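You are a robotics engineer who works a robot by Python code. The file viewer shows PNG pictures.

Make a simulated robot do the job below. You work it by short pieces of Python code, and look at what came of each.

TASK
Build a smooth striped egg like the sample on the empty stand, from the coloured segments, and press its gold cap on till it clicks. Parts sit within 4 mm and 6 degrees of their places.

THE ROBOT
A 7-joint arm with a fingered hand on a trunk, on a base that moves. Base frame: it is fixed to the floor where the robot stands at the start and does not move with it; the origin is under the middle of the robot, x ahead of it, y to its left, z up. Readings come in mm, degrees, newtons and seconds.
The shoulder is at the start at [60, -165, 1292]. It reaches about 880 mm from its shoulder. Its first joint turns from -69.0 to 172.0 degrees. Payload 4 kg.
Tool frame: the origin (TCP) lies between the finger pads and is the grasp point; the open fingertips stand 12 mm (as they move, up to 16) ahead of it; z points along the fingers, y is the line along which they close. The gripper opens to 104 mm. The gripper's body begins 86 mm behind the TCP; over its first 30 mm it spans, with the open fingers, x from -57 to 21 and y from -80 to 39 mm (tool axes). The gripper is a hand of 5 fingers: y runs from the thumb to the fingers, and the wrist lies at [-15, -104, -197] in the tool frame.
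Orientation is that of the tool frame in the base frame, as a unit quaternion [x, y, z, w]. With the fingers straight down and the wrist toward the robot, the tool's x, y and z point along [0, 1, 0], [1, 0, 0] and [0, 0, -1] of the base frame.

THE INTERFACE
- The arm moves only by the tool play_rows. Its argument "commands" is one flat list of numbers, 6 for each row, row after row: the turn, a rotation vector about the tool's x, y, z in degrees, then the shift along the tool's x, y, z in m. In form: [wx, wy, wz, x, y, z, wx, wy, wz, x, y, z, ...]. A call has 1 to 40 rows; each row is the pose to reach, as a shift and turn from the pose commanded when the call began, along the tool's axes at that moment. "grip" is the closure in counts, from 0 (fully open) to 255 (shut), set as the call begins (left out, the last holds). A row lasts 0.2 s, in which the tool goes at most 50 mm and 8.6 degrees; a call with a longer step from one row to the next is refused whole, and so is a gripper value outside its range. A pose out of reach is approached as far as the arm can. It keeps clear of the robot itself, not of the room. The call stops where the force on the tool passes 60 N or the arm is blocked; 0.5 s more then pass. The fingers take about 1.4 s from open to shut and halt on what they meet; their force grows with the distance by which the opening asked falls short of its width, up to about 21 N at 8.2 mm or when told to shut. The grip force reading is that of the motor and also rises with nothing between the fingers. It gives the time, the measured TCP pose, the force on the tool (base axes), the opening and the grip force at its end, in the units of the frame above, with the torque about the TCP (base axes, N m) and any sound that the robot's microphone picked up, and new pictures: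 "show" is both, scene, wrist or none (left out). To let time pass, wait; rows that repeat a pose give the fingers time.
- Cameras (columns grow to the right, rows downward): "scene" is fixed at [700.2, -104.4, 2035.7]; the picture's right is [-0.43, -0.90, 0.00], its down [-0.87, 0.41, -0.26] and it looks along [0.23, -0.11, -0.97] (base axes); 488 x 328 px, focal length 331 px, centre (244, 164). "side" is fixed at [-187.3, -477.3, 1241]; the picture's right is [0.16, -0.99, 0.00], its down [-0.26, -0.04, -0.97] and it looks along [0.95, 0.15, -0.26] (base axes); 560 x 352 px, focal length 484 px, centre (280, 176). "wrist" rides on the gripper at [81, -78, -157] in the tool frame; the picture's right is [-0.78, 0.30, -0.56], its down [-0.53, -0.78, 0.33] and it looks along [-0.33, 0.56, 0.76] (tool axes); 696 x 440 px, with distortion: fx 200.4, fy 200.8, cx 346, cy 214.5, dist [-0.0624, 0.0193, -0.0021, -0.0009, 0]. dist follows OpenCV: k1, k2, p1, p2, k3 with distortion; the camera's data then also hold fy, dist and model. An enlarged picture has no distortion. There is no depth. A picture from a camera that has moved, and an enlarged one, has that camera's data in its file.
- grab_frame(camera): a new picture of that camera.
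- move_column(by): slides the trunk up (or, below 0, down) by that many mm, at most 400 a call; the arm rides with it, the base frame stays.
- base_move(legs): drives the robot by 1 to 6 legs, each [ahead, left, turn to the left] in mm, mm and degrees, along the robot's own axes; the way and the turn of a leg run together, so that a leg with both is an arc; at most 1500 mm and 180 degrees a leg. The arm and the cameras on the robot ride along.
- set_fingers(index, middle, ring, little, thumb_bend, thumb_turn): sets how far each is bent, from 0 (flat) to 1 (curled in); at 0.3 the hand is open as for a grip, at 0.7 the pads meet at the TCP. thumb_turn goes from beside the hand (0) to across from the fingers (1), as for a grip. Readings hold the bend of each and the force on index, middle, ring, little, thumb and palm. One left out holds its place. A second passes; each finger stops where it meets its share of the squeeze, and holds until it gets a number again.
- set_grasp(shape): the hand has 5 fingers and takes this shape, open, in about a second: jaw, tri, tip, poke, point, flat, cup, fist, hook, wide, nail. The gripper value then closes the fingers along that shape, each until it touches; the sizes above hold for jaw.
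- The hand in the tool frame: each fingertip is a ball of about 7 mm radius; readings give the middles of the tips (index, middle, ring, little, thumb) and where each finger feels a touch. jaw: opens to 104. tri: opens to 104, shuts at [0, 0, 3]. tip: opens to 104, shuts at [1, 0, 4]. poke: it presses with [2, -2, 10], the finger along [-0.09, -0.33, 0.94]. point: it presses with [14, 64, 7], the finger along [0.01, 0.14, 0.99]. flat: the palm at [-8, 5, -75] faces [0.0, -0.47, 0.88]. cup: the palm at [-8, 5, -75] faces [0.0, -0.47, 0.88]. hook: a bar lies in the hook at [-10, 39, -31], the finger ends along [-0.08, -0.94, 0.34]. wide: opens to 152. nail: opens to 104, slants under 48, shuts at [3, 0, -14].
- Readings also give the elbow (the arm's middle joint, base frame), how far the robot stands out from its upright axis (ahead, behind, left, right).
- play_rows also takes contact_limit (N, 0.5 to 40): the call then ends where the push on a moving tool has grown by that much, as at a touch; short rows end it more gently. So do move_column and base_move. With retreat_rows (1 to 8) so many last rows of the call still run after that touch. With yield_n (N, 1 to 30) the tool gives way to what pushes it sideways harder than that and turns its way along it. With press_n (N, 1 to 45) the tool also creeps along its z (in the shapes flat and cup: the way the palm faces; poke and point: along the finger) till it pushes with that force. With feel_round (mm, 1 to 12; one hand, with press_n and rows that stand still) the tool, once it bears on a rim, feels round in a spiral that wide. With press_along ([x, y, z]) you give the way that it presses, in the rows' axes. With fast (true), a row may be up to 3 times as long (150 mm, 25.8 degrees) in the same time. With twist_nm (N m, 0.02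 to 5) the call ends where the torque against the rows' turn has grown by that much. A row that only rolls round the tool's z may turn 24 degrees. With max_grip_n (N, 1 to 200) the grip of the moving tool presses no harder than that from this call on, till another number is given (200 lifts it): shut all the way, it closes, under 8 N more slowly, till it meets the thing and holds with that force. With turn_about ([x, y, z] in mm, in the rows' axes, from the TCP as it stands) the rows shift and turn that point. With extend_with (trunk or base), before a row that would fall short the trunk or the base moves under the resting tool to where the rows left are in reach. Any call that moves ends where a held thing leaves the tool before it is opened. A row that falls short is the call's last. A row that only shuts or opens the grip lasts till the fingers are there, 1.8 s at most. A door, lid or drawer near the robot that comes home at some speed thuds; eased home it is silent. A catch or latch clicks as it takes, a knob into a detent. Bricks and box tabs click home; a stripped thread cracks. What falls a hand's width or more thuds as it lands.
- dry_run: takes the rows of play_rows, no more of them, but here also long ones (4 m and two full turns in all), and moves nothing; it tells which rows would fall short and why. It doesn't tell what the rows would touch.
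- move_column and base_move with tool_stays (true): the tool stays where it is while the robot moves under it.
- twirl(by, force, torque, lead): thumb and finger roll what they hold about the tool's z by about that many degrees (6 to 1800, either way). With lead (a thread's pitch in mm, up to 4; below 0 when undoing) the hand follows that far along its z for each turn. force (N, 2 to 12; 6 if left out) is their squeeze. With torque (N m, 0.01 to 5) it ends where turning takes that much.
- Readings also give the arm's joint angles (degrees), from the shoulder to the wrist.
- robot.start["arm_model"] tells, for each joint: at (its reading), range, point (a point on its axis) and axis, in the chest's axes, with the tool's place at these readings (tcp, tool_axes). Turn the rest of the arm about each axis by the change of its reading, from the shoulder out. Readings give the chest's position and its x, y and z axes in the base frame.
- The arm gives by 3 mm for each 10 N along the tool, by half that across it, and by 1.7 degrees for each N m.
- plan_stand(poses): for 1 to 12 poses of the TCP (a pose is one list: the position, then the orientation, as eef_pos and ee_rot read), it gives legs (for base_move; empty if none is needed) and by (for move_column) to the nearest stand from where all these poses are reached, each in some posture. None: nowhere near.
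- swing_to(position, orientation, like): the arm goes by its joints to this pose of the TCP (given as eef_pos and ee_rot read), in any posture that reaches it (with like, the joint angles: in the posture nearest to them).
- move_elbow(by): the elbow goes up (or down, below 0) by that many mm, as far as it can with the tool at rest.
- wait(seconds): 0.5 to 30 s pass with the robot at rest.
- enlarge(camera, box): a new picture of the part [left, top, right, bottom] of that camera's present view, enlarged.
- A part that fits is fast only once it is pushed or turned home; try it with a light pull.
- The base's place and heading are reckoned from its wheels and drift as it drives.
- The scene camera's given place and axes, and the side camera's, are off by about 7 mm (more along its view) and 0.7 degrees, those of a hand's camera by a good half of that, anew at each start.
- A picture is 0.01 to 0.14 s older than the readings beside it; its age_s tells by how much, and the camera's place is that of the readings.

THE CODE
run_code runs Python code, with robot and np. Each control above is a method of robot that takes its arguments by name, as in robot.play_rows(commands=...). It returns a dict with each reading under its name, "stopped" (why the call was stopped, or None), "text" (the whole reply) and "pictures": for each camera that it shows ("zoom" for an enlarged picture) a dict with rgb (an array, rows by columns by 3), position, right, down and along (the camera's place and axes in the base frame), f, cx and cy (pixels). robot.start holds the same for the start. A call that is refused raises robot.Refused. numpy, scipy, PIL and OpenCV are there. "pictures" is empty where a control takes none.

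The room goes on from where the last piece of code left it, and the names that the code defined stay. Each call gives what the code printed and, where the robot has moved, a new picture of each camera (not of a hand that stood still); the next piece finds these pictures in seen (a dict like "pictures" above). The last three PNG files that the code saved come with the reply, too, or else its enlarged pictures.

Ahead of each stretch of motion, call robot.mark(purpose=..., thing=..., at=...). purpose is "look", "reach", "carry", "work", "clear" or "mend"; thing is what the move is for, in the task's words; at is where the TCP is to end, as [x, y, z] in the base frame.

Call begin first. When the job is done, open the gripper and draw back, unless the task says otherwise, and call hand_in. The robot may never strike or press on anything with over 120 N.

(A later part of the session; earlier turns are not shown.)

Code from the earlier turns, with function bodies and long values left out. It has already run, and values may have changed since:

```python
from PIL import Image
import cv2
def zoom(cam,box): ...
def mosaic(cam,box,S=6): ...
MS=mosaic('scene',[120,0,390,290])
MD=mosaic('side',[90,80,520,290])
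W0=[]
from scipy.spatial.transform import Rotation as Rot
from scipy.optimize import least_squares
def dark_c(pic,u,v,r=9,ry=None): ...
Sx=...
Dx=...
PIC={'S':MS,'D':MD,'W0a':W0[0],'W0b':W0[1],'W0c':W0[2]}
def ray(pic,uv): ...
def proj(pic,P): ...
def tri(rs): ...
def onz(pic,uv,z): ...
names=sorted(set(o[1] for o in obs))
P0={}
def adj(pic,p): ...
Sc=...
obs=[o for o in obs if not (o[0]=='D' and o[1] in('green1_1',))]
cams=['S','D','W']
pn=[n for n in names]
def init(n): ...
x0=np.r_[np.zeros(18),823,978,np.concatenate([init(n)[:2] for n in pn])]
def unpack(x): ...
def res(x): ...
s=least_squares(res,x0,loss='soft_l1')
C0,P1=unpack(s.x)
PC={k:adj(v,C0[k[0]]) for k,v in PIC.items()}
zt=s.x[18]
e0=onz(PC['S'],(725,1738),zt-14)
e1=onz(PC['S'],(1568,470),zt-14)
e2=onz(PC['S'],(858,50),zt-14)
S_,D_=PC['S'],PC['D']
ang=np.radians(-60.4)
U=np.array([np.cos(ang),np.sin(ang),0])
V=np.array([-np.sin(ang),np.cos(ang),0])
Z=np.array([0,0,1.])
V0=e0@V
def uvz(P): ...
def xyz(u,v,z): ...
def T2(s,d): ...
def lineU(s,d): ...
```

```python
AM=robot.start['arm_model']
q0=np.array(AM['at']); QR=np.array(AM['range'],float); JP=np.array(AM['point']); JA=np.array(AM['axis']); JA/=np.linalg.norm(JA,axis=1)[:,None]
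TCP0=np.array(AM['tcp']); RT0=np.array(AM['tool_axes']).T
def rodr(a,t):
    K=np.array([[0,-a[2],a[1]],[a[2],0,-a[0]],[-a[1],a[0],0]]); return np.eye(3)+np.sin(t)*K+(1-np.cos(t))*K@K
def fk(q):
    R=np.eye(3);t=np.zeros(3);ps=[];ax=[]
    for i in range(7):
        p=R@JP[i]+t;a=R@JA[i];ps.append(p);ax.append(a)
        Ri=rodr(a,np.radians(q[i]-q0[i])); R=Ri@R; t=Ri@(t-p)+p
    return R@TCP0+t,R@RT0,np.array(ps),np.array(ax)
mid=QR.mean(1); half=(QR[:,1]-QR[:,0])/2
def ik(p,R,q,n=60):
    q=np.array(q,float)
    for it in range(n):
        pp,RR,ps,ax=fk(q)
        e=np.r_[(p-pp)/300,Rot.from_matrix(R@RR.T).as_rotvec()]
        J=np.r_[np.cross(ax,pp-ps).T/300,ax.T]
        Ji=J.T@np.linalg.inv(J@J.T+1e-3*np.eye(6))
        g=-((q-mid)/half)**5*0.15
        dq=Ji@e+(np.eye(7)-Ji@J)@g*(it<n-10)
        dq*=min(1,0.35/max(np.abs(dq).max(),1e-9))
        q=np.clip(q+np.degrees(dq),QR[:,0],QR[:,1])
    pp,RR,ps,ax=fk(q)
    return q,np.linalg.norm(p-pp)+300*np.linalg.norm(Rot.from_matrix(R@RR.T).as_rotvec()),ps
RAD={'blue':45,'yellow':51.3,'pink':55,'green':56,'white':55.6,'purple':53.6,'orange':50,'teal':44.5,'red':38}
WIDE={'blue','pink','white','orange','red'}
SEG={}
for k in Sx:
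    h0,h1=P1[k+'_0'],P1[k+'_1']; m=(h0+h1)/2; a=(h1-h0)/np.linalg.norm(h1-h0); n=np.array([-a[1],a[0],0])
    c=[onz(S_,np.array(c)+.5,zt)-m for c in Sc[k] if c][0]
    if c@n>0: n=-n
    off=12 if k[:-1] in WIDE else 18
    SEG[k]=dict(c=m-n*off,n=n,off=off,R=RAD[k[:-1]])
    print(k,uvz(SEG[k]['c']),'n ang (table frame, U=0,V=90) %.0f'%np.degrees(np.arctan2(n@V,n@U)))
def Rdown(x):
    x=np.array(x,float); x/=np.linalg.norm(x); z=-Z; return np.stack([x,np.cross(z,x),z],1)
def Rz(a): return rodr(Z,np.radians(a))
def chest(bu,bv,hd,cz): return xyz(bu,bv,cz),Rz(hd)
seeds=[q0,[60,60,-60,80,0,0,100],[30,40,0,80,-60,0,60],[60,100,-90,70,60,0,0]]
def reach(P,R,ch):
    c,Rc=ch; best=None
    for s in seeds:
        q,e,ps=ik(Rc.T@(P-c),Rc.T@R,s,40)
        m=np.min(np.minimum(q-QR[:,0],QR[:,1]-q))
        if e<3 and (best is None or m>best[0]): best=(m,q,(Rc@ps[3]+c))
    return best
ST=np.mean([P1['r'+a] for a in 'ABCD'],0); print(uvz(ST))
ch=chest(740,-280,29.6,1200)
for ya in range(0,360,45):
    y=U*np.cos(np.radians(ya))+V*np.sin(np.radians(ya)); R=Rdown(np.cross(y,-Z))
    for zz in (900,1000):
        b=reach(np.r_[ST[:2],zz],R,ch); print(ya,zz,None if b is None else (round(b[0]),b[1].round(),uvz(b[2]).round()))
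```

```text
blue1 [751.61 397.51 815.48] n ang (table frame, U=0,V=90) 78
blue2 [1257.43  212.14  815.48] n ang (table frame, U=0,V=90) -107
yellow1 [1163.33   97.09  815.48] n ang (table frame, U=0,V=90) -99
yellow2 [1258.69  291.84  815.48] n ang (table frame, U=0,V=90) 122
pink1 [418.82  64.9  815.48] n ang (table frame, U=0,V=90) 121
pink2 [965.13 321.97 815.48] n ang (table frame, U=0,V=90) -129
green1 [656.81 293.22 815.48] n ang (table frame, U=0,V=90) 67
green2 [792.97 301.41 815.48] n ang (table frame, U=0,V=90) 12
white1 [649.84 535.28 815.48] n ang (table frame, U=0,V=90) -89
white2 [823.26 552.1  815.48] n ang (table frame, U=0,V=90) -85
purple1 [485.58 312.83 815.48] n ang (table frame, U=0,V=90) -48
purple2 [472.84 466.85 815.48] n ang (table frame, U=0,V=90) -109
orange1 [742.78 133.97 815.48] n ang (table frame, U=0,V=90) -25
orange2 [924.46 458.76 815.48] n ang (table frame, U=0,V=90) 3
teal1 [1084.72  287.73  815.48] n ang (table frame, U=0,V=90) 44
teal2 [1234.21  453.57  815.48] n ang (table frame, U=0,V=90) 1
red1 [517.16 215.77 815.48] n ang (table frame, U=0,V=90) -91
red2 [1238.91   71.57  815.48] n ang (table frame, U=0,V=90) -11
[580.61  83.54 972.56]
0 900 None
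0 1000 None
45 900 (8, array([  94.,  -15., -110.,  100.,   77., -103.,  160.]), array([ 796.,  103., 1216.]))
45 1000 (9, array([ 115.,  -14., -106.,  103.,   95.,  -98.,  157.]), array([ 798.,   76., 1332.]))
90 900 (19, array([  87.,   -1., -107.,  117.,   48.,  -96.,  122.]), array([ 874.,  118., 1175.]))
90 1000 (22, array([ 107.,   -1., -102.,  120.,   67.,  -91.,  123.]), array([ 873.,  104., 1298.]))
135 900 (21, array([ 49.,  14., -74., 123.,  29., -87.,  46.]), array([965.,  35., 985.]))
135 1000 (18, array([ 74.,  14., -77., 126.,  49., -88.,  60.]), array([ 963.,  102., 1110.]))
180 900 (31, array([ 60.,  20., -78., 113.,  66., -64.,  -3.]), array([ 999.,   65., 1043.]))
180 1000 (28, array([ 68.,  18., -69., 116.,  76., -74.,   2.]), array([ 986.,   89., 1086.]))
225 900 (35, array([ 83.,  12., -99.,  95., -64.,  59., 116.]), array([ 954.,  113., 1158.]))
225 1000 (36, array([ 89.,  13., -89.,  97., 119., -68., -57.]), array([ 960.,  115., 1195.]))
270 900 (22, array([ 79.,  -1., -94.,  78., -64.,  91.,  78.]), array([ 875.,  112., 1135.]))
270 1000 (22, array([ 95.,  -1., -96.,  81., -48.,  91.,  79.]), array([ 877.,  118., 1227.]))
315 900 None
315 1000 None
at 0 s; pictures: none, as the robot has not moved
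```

```python
SH=JP[1]; WR=JP[5]; WT=RT0.T@(WR-TCP0); print(WT)
def rotv(a,t,v): # rotate vectors v (n,3) about fixed axis a by angles t (n)
    t=np.asarray(t)[...,None]; return v*np.cos(t)+np.cross(a,v)*np.sin(t)+a*(v@a)[...,None]*(1-np.cos(t))
def pk1(a,u,v):
    u=u-(u@a)[...,None]*a; v=v-(v@a)[...,None]*a; return np.arctan2(np.cross(u,v)@a,(u*v).sum(-1))
def pk2(a1,a2,u,v,sg): # R(a1,t1)R(a2,t2)u=v
    d=a1@a2; al=(d*(u@a2)-v@a1)/(d*d-1); be=(d*(v@a1)-u@a2)/(d*d-1); cr=np.cross(a1,a2)
    g2=((u*u).sum(-1)-al**2-be**2-2*al*be*d)/(cr@cr); ok=g2>=0
    c=al[...,None]*a1+be[...,None]*a2+sg*np.sqrt(np.maximum(g2,0))[...,None]*cr
    return pk1(a1,c,v),pk1(a2,u,c),ok
q4s=np.linspace(14,144,261); w4=rotv(JA[3],np.radians(q4s-q0[3]),np.tile(WR-JP[3],(261,1)))+JP[3]-SH; d4=np.linalg.norm(w4,axis=1)
print(d4[[0,20,60,-1]])
q3s=np.arange(-146,147,4.)
def wrap(a): return (a+180)%360-180
def ikall(p,R):
    w=p+R@WT-SH; d=np.linalg.norm(w)
    if d>d4.max() or d<d4.min(): return np.zeros((0,7)),np.zeros((0,3))
    q4=np.interp(d,d4[::-1],q4s[::-1]); t4=np.radians(q4-q0[3]); n=len(q3s); t3=np.radians(q3s-q0[2])
    u=rotv(JA[2],t3,np.tile(rotv(JA[3],t4,WR-JP[3])+JP[3]-SH,(n,1))); v=np.tile(w,(n,1))*np.linalg.norm(u[0])/d
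    Q=[];E=[]
    Rg=R@RT0.T
    for sg in(1,-1):
        t1,t2,ok=pk2(JA[0],JA[1],u,v,sg)
        def inv(x): return rotv(JA[3],np.full(n,-t4),rotv(JA[2],-t3,rotv(JA[1],-t2,rotv(JA[0],-t1,np.tile(x,(n,1))))))
        a7=inv(Rg@JA[6]); a6=inv(Rg@JA[5])
        el=rotv(JA[0],t1,rotv(JA[1],t2,rotv(JA[2],t3,np.tile(JP[3]-SH,(n,1)))))+SH
        for s2 in(1,-1):
            t5,t6,ok2=pk2(JA[4],JA[5],np.tile(JA[6],(n,1)),a7,s2)
            t7=pk1(JA[6],np.tile(JA[5],(n,1)),rotv(JA[5],-t6,rotv(JA[4],-t5,a6)))
            q=wrap(np.degrees(np.stack([t1,t2,t3,np.full(n,t4),t5,t6,t7],1))+q0)
            g=ok&ok2&np.all((q>QR[:,0])&(q<QR[:,1]),1); Q.append(q[g]);E.append(el[g])
    return np.concatenate(Q),np.concatenate(E)
Q,E=ikall(TCP0+[50,0,0],RT0); print(len(Q),fk(Q[3])[0],fk(Q[3])[1])
# base outline and legs
Wp=robot.start['pictures']['wrist']
def wray(pic,uv):
    K=np.array([[pic['f'],0,pic['cx']],[0,pic['fy'],pic['cy']],[0,0,1]])
    x=cv2.undistortPoints(np.array([[uv]],float),K,pic['dist'])[0,0]; d=pic['right']*x[0]+pic['down']*x[1]+pic['along']; return pic['position'],d/np.linalg.norm(d)
def hit(r,z): o,d=r; return o+d*(z-o[2])/d[2]
for uv in [(0,270),(60,267),(110,275),(140,290),(152,310),(140,335),(100,375),(30,438)]: print(uv,hit(wray(Wp,uv),200),hit(wray(Wp,uv),300))
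for uv in [(231,216),(338,222)]: print('leg foot',uvz(hit(wray(Wp,uv),0)))
z=zoom('wrist',[0,240,200,440])
```

```text
[ -14.99 -104.46 -197.25]
[659.87 653.82 626.9  242.78]
98 [ 383.96 -392.11 -159.1 ] [[ 0.    1.    0.  ]
 [ 1.   -0.   -0.01]
 [-0.01  0.   -1.  ]]
(0, 270) [152.36 195.9  200.  ] [162.11 148.53 300.  ]
(60, 267) [194.97 116.   200.  ] [200.8   75.98 300.  ]
(110, 275) [217.65  -0.07 200.  ] [221.39 -29.42 300.  ]
(140, 290) [ 206.22 -106.5   200.  ] [ 211.02 -126.07  300.  ]
(152, 310) [ 160.54 -182.72  200.  ] [ 169.54 -195.29  300.  ]
(140, 335) [  80.74 -203.73  200.  ] [  97.07 -214.36  300.  ]
(100, 375) [ -35.38 -187.91  200.  ] [  -8.38 -200.    300.  ]
(30, 438) [-152.84 -167.52  200.  ] [-115.04 -181.48  300.  ]
leg foot [506.46  27.71   0.  ]
leg foot [1270.73   39.74    0.  ]
at 0 s; pictures: 054_zoom.png
```

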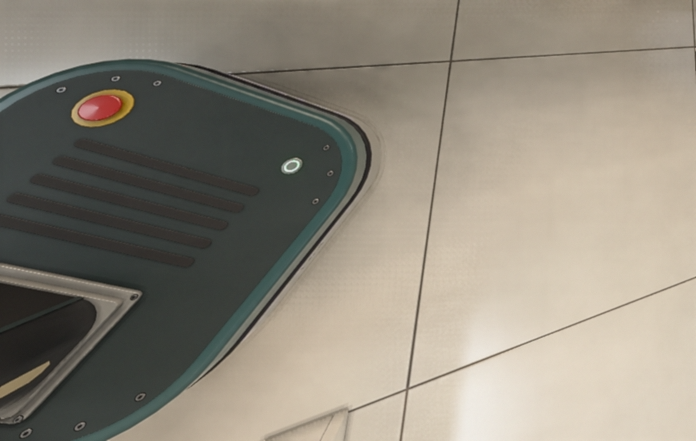

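```python
def ydir(a): return U*np.cos(np.radians(a))+V*np.sin(np.radians(a))
def Ry(a): return Rdown(np.cross(ydir(a),-Z))
def margin(P,R,ch,full=False):
    c,Rc=ch; Q,E=ikall(Rc.T@(P-c),Rc.T@R)
    if len(Q)==0: return -1 if not full else None
    Ew=E@Rc.T+c
    m=np.minimum(Q-QR[:,0],QR[:,1]-Q); m[:,3]=np.minimum(m[:,3],(Q[:,3]-14)); m=m.min(1)
    m=np.where((Ew[:,2]>1010)&(E[:,1]<-100),m,-1)
    i=m.argmax()
    return m[i] if not full else (round(m[i]),Q[i].round(),uvz(Ew[i]).round())
def nang(k): n=SEG[k]['n']; return np.degrees(np.arctan2(n@V,n@U))
def pickpose(k,s,dz=0): 
    g=SEG[k]; P=g['c']+g['n']*13; P[2]=812+dz; return P,Rdown(s*g['n'])
def table(ch,keys):
    out={}
    for k in keys:
        out[k]=[round(min(margin(*pickpose(k,s,dz),ch) for dz in(0,120))) for s in(1,-1)]
    for a in (0,90,180,270): out[a]=round(min(margin(np.r_[ST[:2],zz],Ry(a),ch) for zz in(905,1010)))
    return out
keys=list(SEG)
print(' '*22,' '.join('%7s'%k[:3].__add__(k[-1]) for k in keys))
for bu,h,cz in [(740,0,1150),(740,20,1150),(740,40,1150),(800,20,1150),(800,40,1150),(860,40,1150),(800,40,1250),(800,40,1080),(680,40,1150),(600,40,1150),(500,40,1150),(400,40,1150),(400,20,1150),(300,20,1150)]:
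    o=table(chest(bu,-240,29.6+h,cz),keys)
    print('%4d %3d %5d'%(bu,h,cz),' '*7,' '.join('%3d/%3d'%tuple(o[k]) for k in keys),[o[a] for a in(0,90,180,270)])
```

```text
blu1    blu2    yel1    yel2    pin1    pin2    gre1    gre2    whi1    whi2    pur1    pur2    ora1    ora2    tea1    tea2    red1    red2
 740   0  1150          -1/ 42  29/ 27  41/ 13  41/ -1  -1/ -1  46/ 13  -1/ 50  13/ 29  -1/ -1  -1/ -1  -1/ -1  -1/ -1  37/  6  -1/ 57  12/ 55  -1/  4  32/ -1  30/ 26 [-1, 16, 22, 24]
 740  20  1150          13/ 54  35/ 36  17/  8  42/ -1  -1/ 35  37/ 14  13/ 36  15/ 18  -1/ -1  -1/ -1  35/ 19  10/ -1  25/ -1  -1/ 54  25/ 41  -1/ 25  37/ 12  37/ 28 [20, 11, 11, 37]
 740  40  1150          15/ 54  25/ 37  22/  9  37/ -1  18/ 33  33/ 27  12/ 26  22/ 10  14/ -1  -1/ 27  45/ 20  42/ -1  16/ -1  -1/ 44  41/ 15  -1/ 24  25/ 17  43/ 25 [20, 0, -1, 28]
 800  20  1150          12/ 56  34/ 29  26/  1  40/  6  -1/ 25  33/ 10  12/ 41  16/ 20  -1/ -1  -1/ -1  15/ -1  -1/ -1  29/  3  -1/ 52  19/ 40  -1/ 43  46/ -1  37/ 17 [9, 22, 19, 36]
 800  40  1150          13/ 54  26/ 33  23/  1  37/  3  -1/ 44  28/ 21  13/ 29  18/ 11   2/ -1  -1/ 19  45/ 20  29/ -1  18/ -1  -1/ 44  35/ 23  -1/ 43  33/ 14  41/ 24 [19, 11, 7, 37]
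 860  40  1150          11/ 56  20/ 25  24/ -1  31/ 19  -1/ 40  24/ 17  11/ 34  17/ 14  -1/ -1  -1/ -1  30/ 19  -1/ -1  23/  2  -1/ 42  29/ 30  -1/ 43  42/ 11  34/ 12 [17, 23, 16, 38]
 800  40  1250          17/ 58  37/ 37  33/  6  37/ -1  -1/ 47  32/ 21  17/ 33  22/ 15  -1/ -1  -1/ -1  31/ 23   4/ -1  22/ -1  -1/ 47  34/ 27  -1/ 29  36/ 18  41/ 28 [22, 11, 7, 37]
 800  40  1080          13/ 51  16/ 33  11/  2  40/  2  -1/ 45  29/ 22   8/ 30  17/ 12  16/ -1   2/ 27  41/ 17  35/ -1  19/ -1  -1/ 44  36/ 24  -1/ 41  33/ 11  22/ 24 [15, 11, 6, 34]
 680  40  1150          19/ 49  -1/ 37  18/ 19  37/ -1  21/ 23  31/ 33  13/ 25  27/ 12  17/ 13  -1/ 31  45/ 19  51/ -1  15/ -1  -1/ 44  43/ 27  -1/ -1  19/ 17  36/ 22 [18, -1, -1, 20]
 600  40  1150          25/ 48  -1/ 41  17/ 34  42/ -1  21/ 12  19/ 41  17/ 27  30/ 18  14/ 28  -1/ 31  41/ 17  58/ -1  18/ -1  -1/ 44  43/ 32  -1/ -1  14/ 15  18/ 17 [5, -1, -1, 12]
 500  40  1150          33/ 44  -1/  4  -1/ 49  -1/ -1   6/  2  29/ 45  19/ 33  33/ 29  -1/ 34  -1/ 23  35/ 21  57/ 21  27/ -1  -1/ 43  24/ -1  -1/ -1  13/ 17  -1/ -1 [-1, -1, -1, 8]
 400  40  1150          44/ 25  -1/ -1  -1/ 36  -1/ -1  -1/ -1  -1/ 37  29/ 31  32/ 13  -1/ 35  -1/ -1  39/ 15  52/ 25  33/  5  -1/ -1  -1/ -1  -1/ -1  18/  9  -1/ -1 [-1, -1, 7, 10]
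 400  20  1150          25/ 21  -1/ -1  -1/ 41  -1/ -1   0/  6  -1/ 36  19/ 48  26/ 37  -1/ 13  -1/ -1  32/ 21  49/ 12  33/  1  -1/ -1  -1/ -1  -1/ -1  22/ 13  -1/ -1 [-1, -1, 7, 15]
 300  20  1150          37/ -1  -1/ -1  -1/ -1  -1/ -1  -1/  7  -1/ -1  21/ 47  16/ 39  -1/ -1  -1/ -1  24/ 21  43/ 17  33/ 18  -1/ -1  -1/ -1  -1/ -1  30/ 15  -1/ -1 [-1, -1, 20, 21]
at 0 s; pictures: none, as the robot has not moved
```

```python
SAMPLE=xyz(1097,463,0)
def segdist(A,B,c,z0,z1):
    t=np.linspace(0,1,12)[:,None,None]; P=A*(1-t)+B*t
    dz=np.maximum(0,np.maximum(P[...,2]-z1,z0-P[...,2])); return np.sqrt(((P[...,:2]-c[:2])**2).sum(-1)+dz**2).min(0)
def margin(P,R,ch,full=False):
    c,Rc=ch; Q,E=ikall(Rc.T@(P-c),Rc.T@R)
    if len(Q)==0: return -1 if not full else None
    Ew=E@Rc.T+c; Ww=np.tile(P+R@WT,(len(Q),1))
    m=np.minimum(Q-QR[:,0],QR[:,1]-Q); m[:,3]=np.minimum(m[:,3],(Q[:,3]-14)); m=m.min(1)
    ok=(Ew[:,2]>1040)&(E[:,1]<-100)&(segdist(Ew,Ww,ST,800,972)>85)&(segdist(Ew,Ww,SAMPLE,800,1060)>120)
    m=np.where(ok,m,-1); i=m.argmax()
    return m[i] if not full else (round(m[i]),Q[i].round(),uvz(Ew[i]).round())
def tilt(R,a): return R@rodr(np.array([0,1.,0]),np.radians(a))
picks={k:pickpose(k,s) for k,s in dict(blue1=-1,blue2=1,yellow1=1,yellow2=1,pink1=-1,pink2=1,green1=-1,green2=-1,white1=1,white2=1,purple1=1,purple2=1,orange1=1,orange2=-1,teal1=-1,teal2=-1,red2=-1).items()}
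for k in('white1','white2'): picks[k]=(picks[k][0],tilt(picks[k][1],-10))
print(uvz(picks['white2'][0]+picks['white2'][1]@WT))
picks['red1']=(xyz(517,197,812),Ry(270)); picks['cap']=(xyz(364,277,840),Ry(160))
def score(bu,bv,h,cz,pr=False):
    ch=chest(bu,bv,29.6+h,cz)
    o={k:min(margin(P+Z*dz,R,ch) for dz in(0,100)) for k,(P,R) in picks.items()}
    for a in (0,90,180,270): o[a]=min(margin(np.r_[ST[:2],zz],Ry(a),ch) for zz in(905,1010))
    if pr: print(bu,bv,h,cz,{k:round(v) for k,v in o.items()})
    return np.array(list(o.values()))
out=[]
for bu in(740,780,820,860):
  for bv in (-240,-210):
    for h in(10,20,30,40):
      for cz in(1150,1210,1270):
        s_=score(bu,bv,h,cz); out.append((np.sum(np.minimum(s_,18)),s_.min(),bu,bv,h,cz))
out.sort(reverse=True)
for o in out[:8]: score(*o[2:],pr=True)
```

```text
[ 930.01  528.17 1008.86]
820 -210 30 1150 {'blue1': 52, 'blue2': 20, 'yellow1': 25, 'yellow2': 31, 'pink1': 33, 'pink2': 23, 'green1': 31, 'green2': 11, 'white1': 31, 'white2': 32, 'purple1': 39, 'purple2': 21, 'orange1': 19, 'orange2': 40, 'teal1': 31, 'teal2': 43, 'red2': 15, 'red1': 33, 'cap': 30, 0: 18, 90: 19, 180: 12, 270: 41}
820 -240 40 1150 {'blue1': 55, 'blue2': 26, 'yellow1': 27, 'yellow2': 37, 'pink1': 47, 'pink2': 27, 'green1': 31, 'green2': 12, 'white1': 28, 'white2': 25, 'purple1': 41, 'purple2': 23, 'orange1': 20, 'orange2': 43, 'teal1': 25, 'teal2': 44, 'red2': 21, 'red1': 32, 'cap': 44, 0: 18, 90: 15, 180: 10, 270: 38}
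860 -210 40 1150 {'blue1': 48, 'blue2': 21, 'yellow1': 22, 'yellow2': 26, 'pink1': 39, 'pink2': 18, 'green1': 29, 'green2': 9, 'white1': 37, 'white2': 40, 'purple1': 41, 'purple2': 24, 'orange1': 18, 'orange2': 36, 'teal1': 24, 'teal2': 39, 'red2': 12, 'red1': 33, 'cap': 37, 0: 18, 90: 22, 180: 13, 270: 41}
860 -210 40 1210 {'blue1': 51, 'blue2': 28, 'yellow1': 24, 'yellow2': 29, 'pink1': 37, 'pink2': 21, 'green1': 31, 'green2': 11, 'white1': 28, 'white2': 32, 'purple1': 33, 'purple2': 11, 'orange1': 20, 'orange2': 38, 'teal1': 21, 'teal2': 41, 'red2': 15, 'red1': 36, 'cap': 35, 0: 21, 90: 21, 180: 12, 270: 43}
820 -210 30 1210 {'blue1': 54, 'blue2': 28, 'yellow1': 29, 'yellow2': 33, 'pink1': 32, 'pink2': 25, 'green1': 33, 'green2': 14, 'white1': 21, 'white2': 23, 'purple1': 31, 'purple2': 5, 'orange1': 22, 'orange2': 42, 'teal1': 30, 'teal2': 46, 'red2': 18, 'red1': 32, 'cap': 28, 0: 19, 90: 19, 180: 11, 270: 42}
780 -240 30 1150 {'blue1': 58, 'blue2': 26, 'yellow1': 21, 'yellow2': 41, 'pink1': 41, 'pink2': 32, 'green1': 33, 'green2': 15, 'white1': 20, 'white2': 10, 'purple1': 39, 'purple2': 18, 'orange1': 22, 'orange2': 48, 'teal1': 35, 'teal2': 39, 'red2': 24, 'red1': 31, 'cap': 37, 0: 21, 90: 13, 180: 10, 270: 37}
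780 -210 20 1150 {'blue1': 57, 'blue2': 31, 'yellow1': 13, 'yellow2': 37, 'pink1': 27, 'pink2': 28, 'green1': 33, 'green2': 14, 'white1': 22, 'white2': 19, 'purple1': 32, 'purple2': 16, 'orange1': 22, 'orange2': 45, 'teal1': 38, 'teal2': 47, 'red2': 20, 'red1': 27, 'cap': 24, 0: 14, 90: 16, 180: 12, 270: 40}
820 -210 40 1270 {'blue1': 54, 'blue2': 40, 'yellow1': 36, 'yellow2': 29, 'pink1': 42, 'pink2': 28, 'green1': 32, 'green2': 14, 'white1': 21, 'white2': 18, 'purple1': 33, 'purple2': 12, 'orange1': 22, 'orange2': 43, 'teal1': 30, 'teal2': 41, 'red2': 27, 'red1': 39, 'cap': 40, 0: 24, 90: 15, 180: 7, 270: 37}
at 0 s; pictures: none, as the robot has not moved
```

```python
def pose(r): return np.array(r['eef_pos'],float),Rot.from_quat(r['ee_rot']).as_matrix()
st=robot.start
p,R=pose(st); ft=np.array(st['fingertips'])
print('tips in side mosaic',proj(D_,p+ft@R.T))
score(830,-235,35,1185,pr=True)
tgt=xyz(830,-235,0); th=np.radians(64.6)
d=tgt[:2]-np.array(st['robot x, y, heading'][:2])
Vm=np.array([[np.sin(th),-(1-np.cos(th))],[1-np.cos(th),np.sin(th)]])/th
b=np.linalg.solve(Vm,d); print(tgt,b)
hand=tgt+Rz(64.6)@np.array([334,-402,1128.])
robot.mark(purpose='reach',thing='blue segment',at=[float(v) for v in hand])
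st=robot.base_move(legs=[[float(b[0]),float(b[1]),64.6]])
print(st['text'])
```

```text
tips in side mosaic [[1161.76  354.33]
 [1247.12  355.88]
 [1328.21  340.55]
 [1404.47  254.29]
 [1098.31  478.05]]
830 -235 35 1185 {'blue1': 57, 'blue2': 26, 'yellow1': 29, 'yellow2': 35, 'pink1': 38, 'pink2': 27, 'green1': 35, 'green2': 15, 'white1': 16, 'white2': 17, 'purple1': 29, 'purple2': -1, 'orange1': 23, 'orange2': 45, 'teal1': 33, 'teal2': 42, 'red2': 18, 'red1': 32, 'cap': 34, 0: 21, 90: 19, 180: 13, 270: 40}
[ 636.14 -593.2     0.  ] [ 231.12 -888.99]
time: 6.3
eef_pos: [1150.0, -468.2, 1129.9]
ee_rot: [0.218, 0.976, -0.001, -0.002]
force: [0.0, 0.4, 0.1]
torque: [-0.01, -0.03, -0.01]
width: 103.8
finger_force: 0.1
shape: jaw
bend: [0.3, 0.3, 0.3, 0.3, 0.3, 0.97]
finger forces: [0.0, 0.1, 0.0, 0.0, 0.0, 0.0]
fingertips: [[5.8, 58.2, 3.8], [-11.7, 59.0, 3.6], [-28.2, 59.0, -0.2], [-43.2, 56.6, -18.7], [-0.6, -58.7, 2.2]]
joint angles: [10.8, 147.1, -49.5, 133.0, 10.1, 6.0, 113.1]
elbow: [984.1, -736.7, 1567.8]
trunk travel left (down, up): [-787.0, 123.0]
robot x, y, heading: [646.3, -602.4, 65.0]
stands out: [411.0, 240.0, 240.0, 465.0]
chest position: [651.4, -604.9, 1291.4]
chest axes: [[0.4231, 0.9061, -0.0008], [-0.9061, 0.4231, 0.0042], [0.0041, -0.001, 1.0]]
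cut short: leg 1
at 6 s; pictures: scene, wrist, side
```

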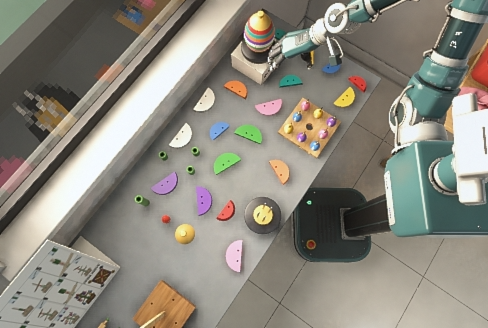

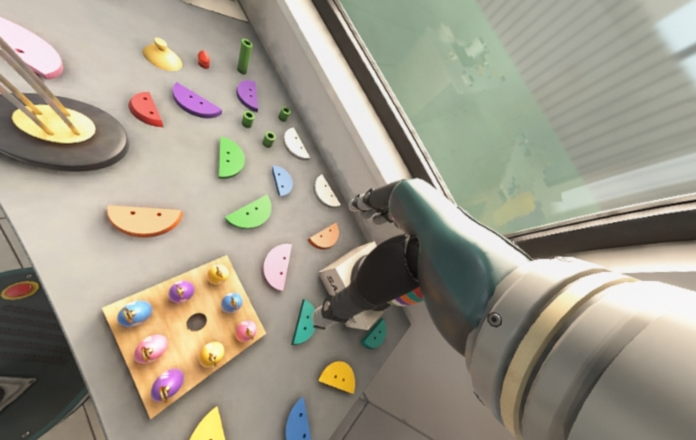

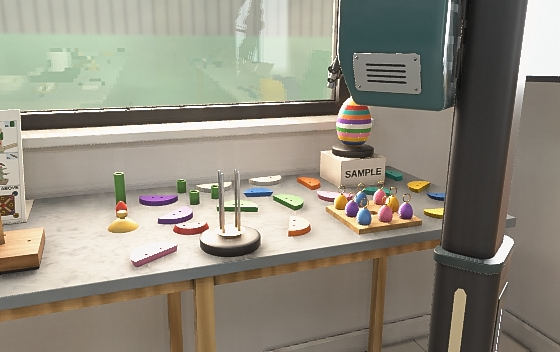

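```python
print(st['stopped'])
def wdist(pic,P):
    d=np.asarray(P,float)-pic['position']; z=d@pic['along']; x=(d@pic['right'])/z; y=(d@pic['down'])/z
    k1,k2,p1,p2,k3=pic['dist']; r2=x*x+y*y; f=1+k1*r2+k2*r2*r2
    return np.stack([pic['cx']+pic['f']*(x*f+2*p1*x*y+p2*(r2+2*x*x)),pic['cy']+pic['fy']*(y*f+p1*(r2+2*y*y)+2*p2*x*y)],-1)
CW=C0['W'].copy()
def wzoom(base,Ps,pad=8,minw=116):
    uv=wdist(adj(base,CW),np.atleast_2d(Ps)); lo=uv.min(0)-pad; hi=uv.max(0)+pad; c=(lo+hi)/2
    w=max(hi[0]-lo[0],(hi[1]-lo[1])*696/440,minw); h=w*440/696
    x0=np.clip(c[0]-w/2,0,696-w); y0=np.clip(c[1]-h/2,0,440-h)
    return zoom('wrist',[round(x0),round(y0),round(x0+w),round(y0+h)])
from scipy.ndimage import map_coordinates,gaussian_filter,label
def samp(im,uv): return np.stack([map_coordinates(im[...,c],[uv[...,1]-.5,uv[...,0]-.5],order=1,mode='nearest') for c in range(3)],-1)
TH=np.linspace(0,2*np.pi,32,endpoint=False); CIRC=np.stack([np.cos(TH),np.sin(TH),0*TH],1)
def findhole(z,zc,P,Rm=np.eye(3),search=6.0,r=3.4):
    """dark ellipse near P (search radius in mm); returns the pixel of its centre and a quality"""
    im=z['rgb'].astype(np.float32); g=gaussian_filter(im.mean(2),0.8)
    c=proj(zc,P); e=proj(zc,P+r*CIRC@Rm.T)-c; rp=np.linalg.norm(e,axis=1).max()
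    s=int(search/r*rp)+1
    if not(rp*1.5<c[0]<g.shape[1]-rp*1.5 and rp*1.5<c[1]<g.shape[0]-rp*1.5): return None,0
    gx,gy=np.meshgrid(np.linspace(-s,s,41),np.linspace(-s,s,41)); cs=c+np.stack([gx.ravel(),gy.ravel()],1)
    f=lambda uv:map_coordinates(g,[uv[...,1]-.5,uv[...,0]-.5],order=1,mode='nearest')
    d=(f(cs[:,None]+1.45*e)-f(cs[:,None]+0.6*e))/(f(cs[:,None]+1.45*e)+10); sc=np.percentile(d,20,axis=1)+0.5*d.mean(1)
    c=cs[sc.argmax()]; q=np.percentile(d[sc.argmax()],20)
    for it in range(3):
        t=np.linspace(0.55,1.5,39); pr=f(c+t[None,:,None]*e[:,None]); gr=np.clip(np.diff(pr,axis=1),0,None)**2; tm=(t[1:]+t[:-1])/2
        tt=(gr*tm).sum(1)/(gr.sum(1)+1e-9); A=np.c_[np.ones(32),np.cos(TH),np.sin(TH)]
        w=np.ones(32)
        for j in range(4):
            x=np.linalg.lstsq(A*w[:,None],tt*w,rcond=None)[0]; w=1/np.sqrt(1+((tt-A@x)/0.04)**2)
        c=c+x[1]*e[0]+x[2]*e[8]
    return c,q
PW={k:v.copy() for k,v in P1.items()}
OBS=[]; WP={}
def look(base,keys,tag,search=6,off=np.zeros(3),show=None):
    tiles=[]
    for k in keys:
        Ps=np.array([PW[k+'_0'],PW[k+'_1']])+off
        bc=adj(base,CW); d=Ps.mean(0)-bc['position']
        if d@bc['along']/np.linalg.norm(d)<0.5: continue
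        uv=wdist(bc,Ps)
        if uv.min()<4 or uv[:,0].max()>692 or uv[:,1].max()>436: continue
        z=wzoom(base,Ps); zc=adj(z,CW); name=f'{tag}_{k}'; WP[name]={a:b for a,b in z.items() if a!='rgb'}
        im=z['rgb'].copy()
        for i in(0,1):
            c,q=findhole(z,zc,Ps[i],search=search)
            if c is not None and q>0.12: OBS.append((name,f'{k}_{i}',c)); cv2.circle(im,tuple(int(v*16) for v in c-.5),24,(0,255,0),-1,shift=4)
            cv2.drawMarker(im,tuple(int(v) for v in proj(zc,Ps[i])),(255,0,0),cv2.MARKER_CROSS,7)
        m=proj(zc,Ps.mean(0)); s=max(np.abs(proj(zc,Ps)-m).max()*1.8,50)
        tiles.append(cv2.warpAffine(im,np.array([[60/s,0,60-m[0]*60/s],[0,60/s,60-m[1]*60/s]]),(120,120)))
    if tiles:
        while len(tiles)%6: tiles.append(np.zeros_like(tiles[0]))
        Image.fromarray(np.vstack([np.hstack(tiles[i:i+6]) for i in range(0,len(tiles),6)])).save('tiles.png')
look(seen['wrist'],list(SEG),'v1',search=10)
print(len(OBS))
```

```text
None
29
at 6 s; pictures: tiles.png
```

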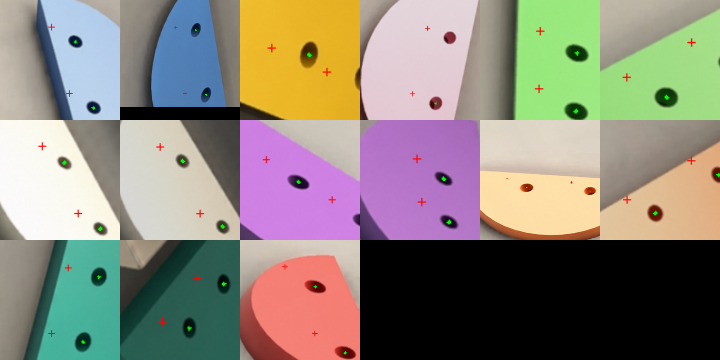

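```python
def xf(P,t): 
    c=np.array([1000,-400,0.]); return (np.asarray(P)-c)@Rz(t[2]).T+c+np.array([t[0],t[1],t[3] if len(t)>3 else 0])
f=lambda t:np.concatenate([proj(adj(WP[n],CW),xf(P1[k],t))-uv for n,k,uv in OBS])
s=least_squares(f,np.zeros(4),loss='cauchy',f_scale=3); print(s.x,np.abs(s.fun).round())
T01=s.x.copy()
PW={k:xf(v,T01) for k,v in P1.items()}
OBS=[];WP={}
look(seen['wrist'],list(SEG),'v1',search=3); print(len(OBS))
def xfpic(pic,t):
    q=dict(pic); q['position']=xf(pic['position'],t[:3]); Rr=Rz(t[2])
    for a in('right','down','along'): q[a]=Rr@pic[a]
    return q
def BA(verbose=True,pose_sig=(0.3,0.05)):
    global CW,PW,SC,DC,T01,VC
    views=sorted(set(n.split('_')[0] for n,k,uv in OBS)); nv=len(views)
    x0=np.r_[C0['S'],C0['D'],CW,T01[:3],PW['blue1_0'][2],PW['rA'][2],np.concatenate([PW[n][:2] for n in pn]),np.zeros(6*nv)]
    grp={}
    for n,k,uv in OBS: grp.setdefault(n,[]).append((k,uv))
    for n,k,uv in obs: grp.setdefault(n,[]).append((k,uv))
    idx={n:i for i,n in enumerate(pn)}; isr=np.array([len(n)==2 for n in pn])
    G={n:(np.array([idx[k] for k,_ in l]),np.array([u for _,u in l])) for n,l in grp.items()}
    def un(x): return np.c_[x[23:23+2*len(pn)].reshape(-1,2),np.where(isr,x[22],x[21])]
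    def f(x):
        P=un(x); r=[]; vc=x[23+2*len(pn):].reshape(-1,6)
        for n,(ii,uv) in G.items():
            if n in PIC: c=xfpic(adj(PIC[n],x[{'S':0,'D':6,'W':12}[n[0]]:][:6]),x[18:21])
            else: c=adj(WP[n],x[12:18]+vc[views.index(n.split('_')[0])])
            r.append(((proj(c,P[ii])-uv)/np.where(isr[ii],1.5,0.5)[:,None]).ravel())
        r+=[x[:6]/[4,4,7,.4,.4,.4],x[6:12]/[4,4,7,.4,.4,.4],x[12:18]/[2.5,2.5,4,.25,.25,.25],(vc/np.repeat(pose_sig,3)).ravel()]
        return np.concatenate(r)
    s=least_squares(f,x0,loss='soft_l1'); x=s.x; P=un(x); PW={n:P[i] for i,n in enumerate(pn)}
    C0['S']=x[:6];C0['D']=x[6:12];CW=x[12:18].copy();T01=x[18:21].copy(); VC=dict(zip(views,x[23+2*len(pn):].reshape(-1,6)))
    SC=lambda z:xfpic(adj(z,C0['S']),T01); DC=lambda z:xfpic(adj(z,C0['D']),T01)
    if verbose:
        cov=np.linalg.inv(s.jac.T@s.jac); sd=np.sqrt(np.diag(cov))
        print('CW',CW,'sd',sd[12:18],'\nT01',T01,'z',x[21:23],sd[21],'rms',np.sqrt(np.mean(s.fun**2)).round(2),'max',np.abs(s.fun).max().round(1)); print('S',x[:6],'D',x[6:12]); print(VC)
BA()
```

```text
[12.59 -5.76  0.2   0.85] [ 0.  0.  0.  0.  1.  1.  1.  1.  0.  1. 45. 19.  1.  0.  0.  0.  0.  0.  0.  0.  0.  0.  1.  0.  1.  0.  1.  0.  1.  0.  0.  0.  0.  0.  0.  0.  0.  0.  0.
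  0.  0.  0.  0.  0.  0.  0.  0.  0.  0.  0.  0.  1.  0.  0.  1.  0.  0.  0.]
30
CW [ 0.04 -0.35 -2.75  0.22  0.2   0.07] sd [2.   2.12 3.26 0.11 0.08 0.15] 
T01 [14.52 -5.5   0.19] z [817.   973.69] 4.145406540140594 rms 0.9 max 6.8
S [-0.14 -0.07  1.05  0.04 -0.1  -0.15] D [ 1.39  1.83  1.98 -0.29  0.47 -0.26]
{'v1': array([-0.08,  0.05,  0.12, -0.  ,  0.01, -0.01])}
at 6 s; pictures: tiles.png
```

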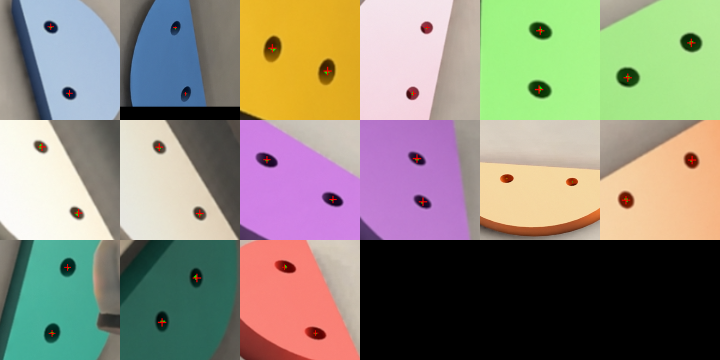

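```python
ORG=xf(xyz(0,0,0),T01[:3]); ang+=np.radians(T01[2]); U=np.array([np.cos(ang),np.sin(ang),0]); V=np.array([-np.sin(ang),np.cos(ang),0])
def uvz(P): P=np.asarray(P)-ORG; return np.array([P@U,P@V,P[2]])
def xyz(u,v,z): return ORG+U*u+V*v+Z*z
SAMPLE=xyz(1097,463,0)
def upd():
    global ST,ZT
    for k in SEG:
        h0,h1=PW[k+'_0'],PW[k+'_1']; a=(h1-h0)/np.linalg.norm(h1-h0); n=np.array([-a[1],a[0],0])
        if n@SEG[k]['n']<0: n=-n
        SEG[k]['n']=n; SEG[k]['c']=(h0+h1)/2-n*SEG[k]['off']
    ST=np.mean([PW['r'+a] for a in 'ABCD'],0); ZT=PW['blue1_0'][2]-14
upd()
def R6(w): return Ry(w[3])@Rot.from_rotvec(np.radians([w[4],w[5],0])).as_matrix()
def to6(p,R,near=180):
    s=least_squares(lambda a:Rot.from_matrix(R.T@R6([0,0,0,*a])).as_rotvec(),[np.degrees(np.arctan2(R[:,1]@V,R[:,1]@U)),0,0]).x
    s[0]=near+wrap(s[0]-near); return np.r_[p,s]
def W6(P,yaw,tx=0,ty=0): return np.r_[P,yaw,tx,ty]
YAW=125.
def cur6():
    global YAW
    w=to6(*pose(st),near=YAW); YAW=w[3]; return w
def path(ws,v=42,wv=7.6,blend=25,acc=14,vend=None):
    """rounded polyline through poses, timed with ease in and out"""
    ws=np.array(ws,float); k=v/wv
    L=np.array([max(np.linalg.norm(d[:3]),k*np.linalg.norm(d[3:]),1e-3) for d in np.diff(ws,axis=0)]); S=np.r_[0,np.cumsum(L)]
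    at=lambda s:np.stack([np.interp(s,S,ws[:,i]) for i in range(6)],-1)
    ss=np.linspace(0,S[-1],400)
    sp=np.minimum(v,np.minimum(np.sqrt(2*acc*ss+9),np.sqrt(2*acc*0.7*(S[-1]-ss)+4)))
    tt=np.r_[0,np.cumsum(np.diff(ss)/((sp[1:]+sp[:-1])/2))]; n=max(1,int(np.ceil(tt[-1])))
    out=[]
    for s in np.interp(np.arange(1,n+1)*tt[-1]/n,tt,ss):
        b=min(blend,s,S[-1]-s); out.append(at(s+np.linspace(-b,b,11)).mean(0))
    return np.array(out)
def rows(ps,base=None):
    p0,R0=base or pose(st); o=[]
    for w in ps:
        rv=Rot.from_matrix(R0.T@R6(w)).as_rotvec()
        if o and np.linalg.norm(rv)>1 and np.degrees(rv)@np.array(o[-6:-3])<0: rv=rv*(1-2*np.pi/np.linalg.norm(rv))
        o+=list(np.degrees(rv))+list(R0.T@(w[:3]-p0)/1000)
    return [float(x) for x in o]
def brief(r):
    w=cur6(); print('t',r['time'],'stopped',r['stopped'],'uvz',uvz(w[:3]),'yaw/tilt',w[3:],'F',r['force'],'T',r['torque'],'w',r['width'],'ff',r['finger forces'],'q',np.round(r['joint angles']),'elbow',uvz(r['elbow']).round())
    ex=[l for l in r['text'].split('\n') if l.split(':')[0] not in robot.start and not l.startswith('at ')]
    if ex: print('   ',ex)
def dry(*ws,**kw):
    r=robot.dry_run(commands=rows(path([cur6(),*ws],**kw)[-40:])); print(r['text']); return r
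def go(*ws,v=42,wv=7.6,blend=25,acc=14,hold=0,quiet=False,**kw):
    global st,YAW
    ps=path([cur6(),*ws],v=v,wv=wv,blend=blend,acc=acc); ps=np.r_[ps,np.tile(ps[-1],(hold,1))]
    assert len(ps)<=40,len(ps)
    st=robot.play_rows(commands=rows(ps),**kw); YAW=ps[-1][3] if not st['stopped'] else (YAW+ps[-1][3])/2
    if not quiet: brief(st)
    return st
def mark(purpose,thing,P): robot.mark(purpose=purpose,thing=thing,at=[float(x) for x in P[:3]])
def grasp6(k,s,c=13,h=9,ty=0,near=180):
    g=SEG[k]; x=s*g['n']; yaw=near+wrap(np.degrees(np.arctan2(x@V,x@U))-90-near)
    P=g['c']+g['n']*c+x*1.5; P[2]=ZT+h+4
    return W6(P,yaw,0,ty)
UP=lambda dz:np.array([0,0,dz,0,0,0.])
g=grasp6('blue1',-1,h=11); print(uvz(g[:3]),g[3:],cur6())
mark('reach','blue segment',g+UP(70))
st=robot.move_column(by=-115); brief(st)
r=dry(g+UP(130),g+UP(70))
```

```text
[753.7  406.86 818.  ] [167.71   0.     0.  ] [1150.   -468.2  1129.9   125.03    0.16    0.2 ]
t 8.3 stopped None uvz [ 964.14  262.62 1015.8 ] yaw/tilt [125.03   0.05   0.22] F [0.1, 0.5, -1.2] T [-0.01, -0.01, 0.0] w 103.8 ff [0.0, 0.0, 0.0, 0.0, 0.1, 0.1] q [ 11. 147. -50. 133.  10.   6. 112.] elbow [1116.  -14. 1451.]
every row is in reach
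fingertips at the last pose, as now bent (base frame): [[1146.0, -161.0, 884.0], [1162.0, -155.0, 883.0], [1178.0, -150.0, 887.0], [1193.0, -147.0, 906.0], [1187.0, -271.0, 885.0]]
at 8 s; pictures: scene, wrist, side
```

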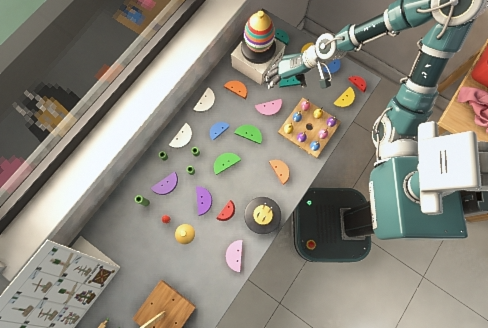

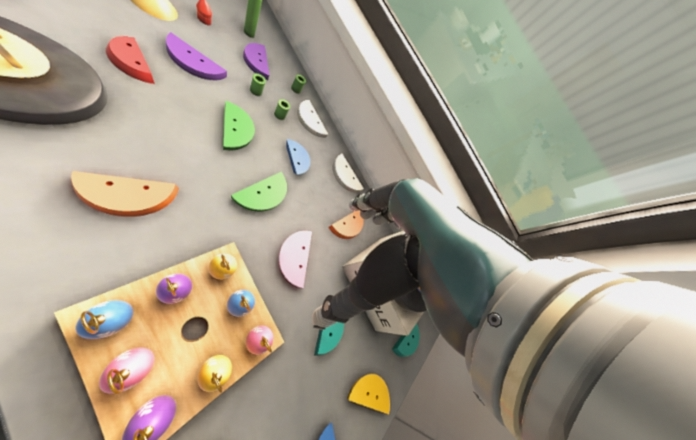

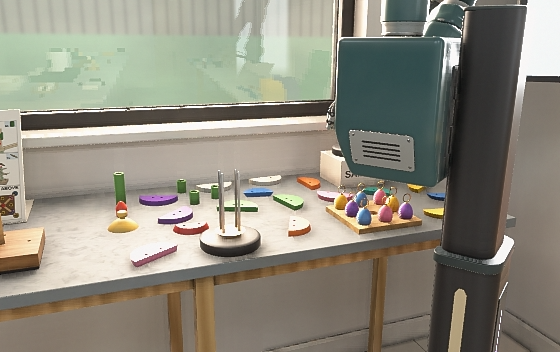

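```python
look(seen['wrist'],[k for k in SEG if k not in('teal1','teal2','orange2','white2')],'v2',search=3)
g=grasp6('blue1',-1,h=11)
go(g+UP(120),g+UP(60),show='wrist')
look(st['pictures']['wrist'],list(SEG),'v3',search=5)
BA(); upd()
```

```text
t 11.7 stopped None uvz [752.13 407.36 877.5 ] yaw/tilt [167.58  -0.11  -0.02] F [0.2, -0.8, 0.0] T [0.01, 0.01, 0.0] w 103.8 ff [0.0, 0.1, 0.0, 0.1, 0.0, 0.0] q [-56. 134.  12.  87.   4.  23.  97.] elbow [1009.  215. 1296.]
    ["joints allow a turn about the tool's z of: [120.0, -40.0]"]
CW [-1.09 -2.69 -2.    0.22  0.23  0.09] sd [1.61 1.37 2.31 0.11 0.07 0.15] 
T01 [10.77 -3.63  0.17] z [815.6  972.68] 2.9322096736345906 rms 1.16 max 15.2
S [-2.86 -2.25  0.1   0.06 -0.12 -0.13] D [ 0.32  1.91  3.31 -0.29  0.48 -0.26]
{'v1': array([ 0.46,  0.02,  0.55,  0.  ,  0.05, -0.  ]), 'v2': array([-0.35, -0.04, -0.29,  0.03,  0.02,  0.01]), 'v3': array([-0.07,  0.  , -0.01,  0.02, -0.01,  0.01])}
at 12 s; pictures: scene, wrist, side, tiles.png
```

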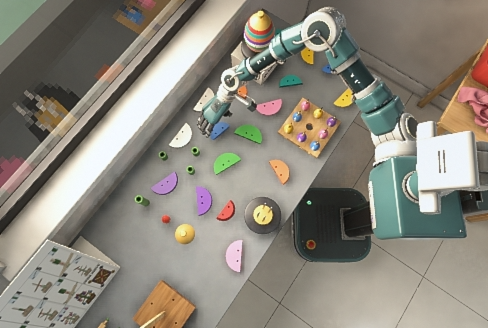

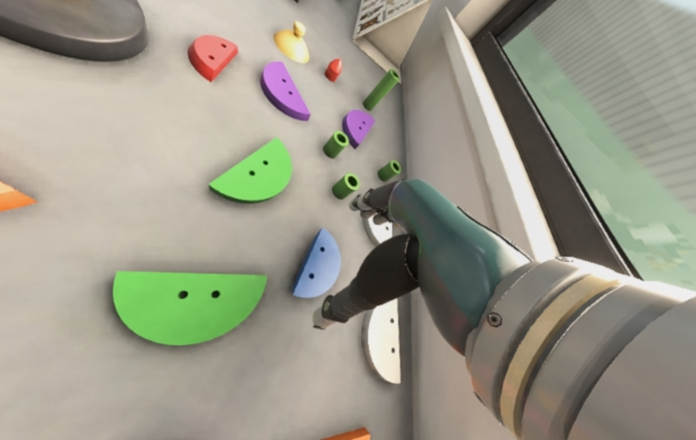

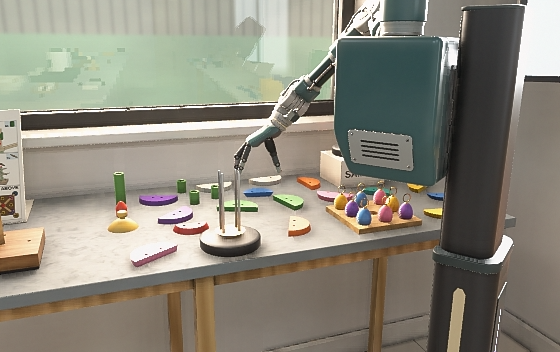

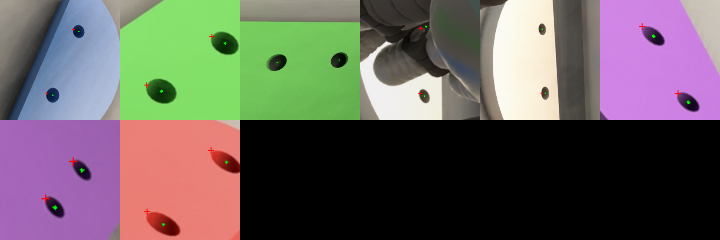

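```python
OBS=[o for o in OBS if not(o[0]=='v3_white1' and o[1]=='white1_0')]
def resid():
    o={}
    for n,k,uv in OBS:
        v=n.split('_')[0]; o.setdefault(v,[]).append((k,(proj(adj(WP[n],CW+VC[v]),PW[k])-uv).round(1)))
    for v in o: print(v,[(k,tuple(map(float,r))) for k,r in o[v] if np.abs(r).max()>1.2])
resid()
def tips(r=None):
    r=r or st; p,R=pose(r); return p+np.array(r['fingertips'])@R.T
def drawballs(z,zc,Ps,rad=7,S=2):
    im=cv2.resize(z['rgb'],None,fx=S,fy=S,interpolation=cv2.INTER_CUBIC)
    for P in Ps:
        d=P-zc['position']; dist=np.linalg.norm(d); d=d/dist; a=np.cross(d,[0.3,0.2,1]); a/=np.linalg.norm(a); b=np.cross(d,a)
        uv=proj(zc,P+rad*(np.cos(TH)[:,None]*a+np.sin(TH)[:,None]*b))
        for q in uv: cv2.circle(im,tuple(int(x) for x in q*S),1,(255,0,0),-1)
    return im
z=zoom('side',[215,135,308,194]); Image.fromarray(drawballs(z,DC(z),tips())).save('a.png')
z=zoom('wrist',[290,180,480,340]); Image.fromarray(drawballs(z,adj(z,CW),tips())).save('b.png')
```

```text
v1 []
v2 []
v3 []
at 12 s; pictures: a.png, b.png
```

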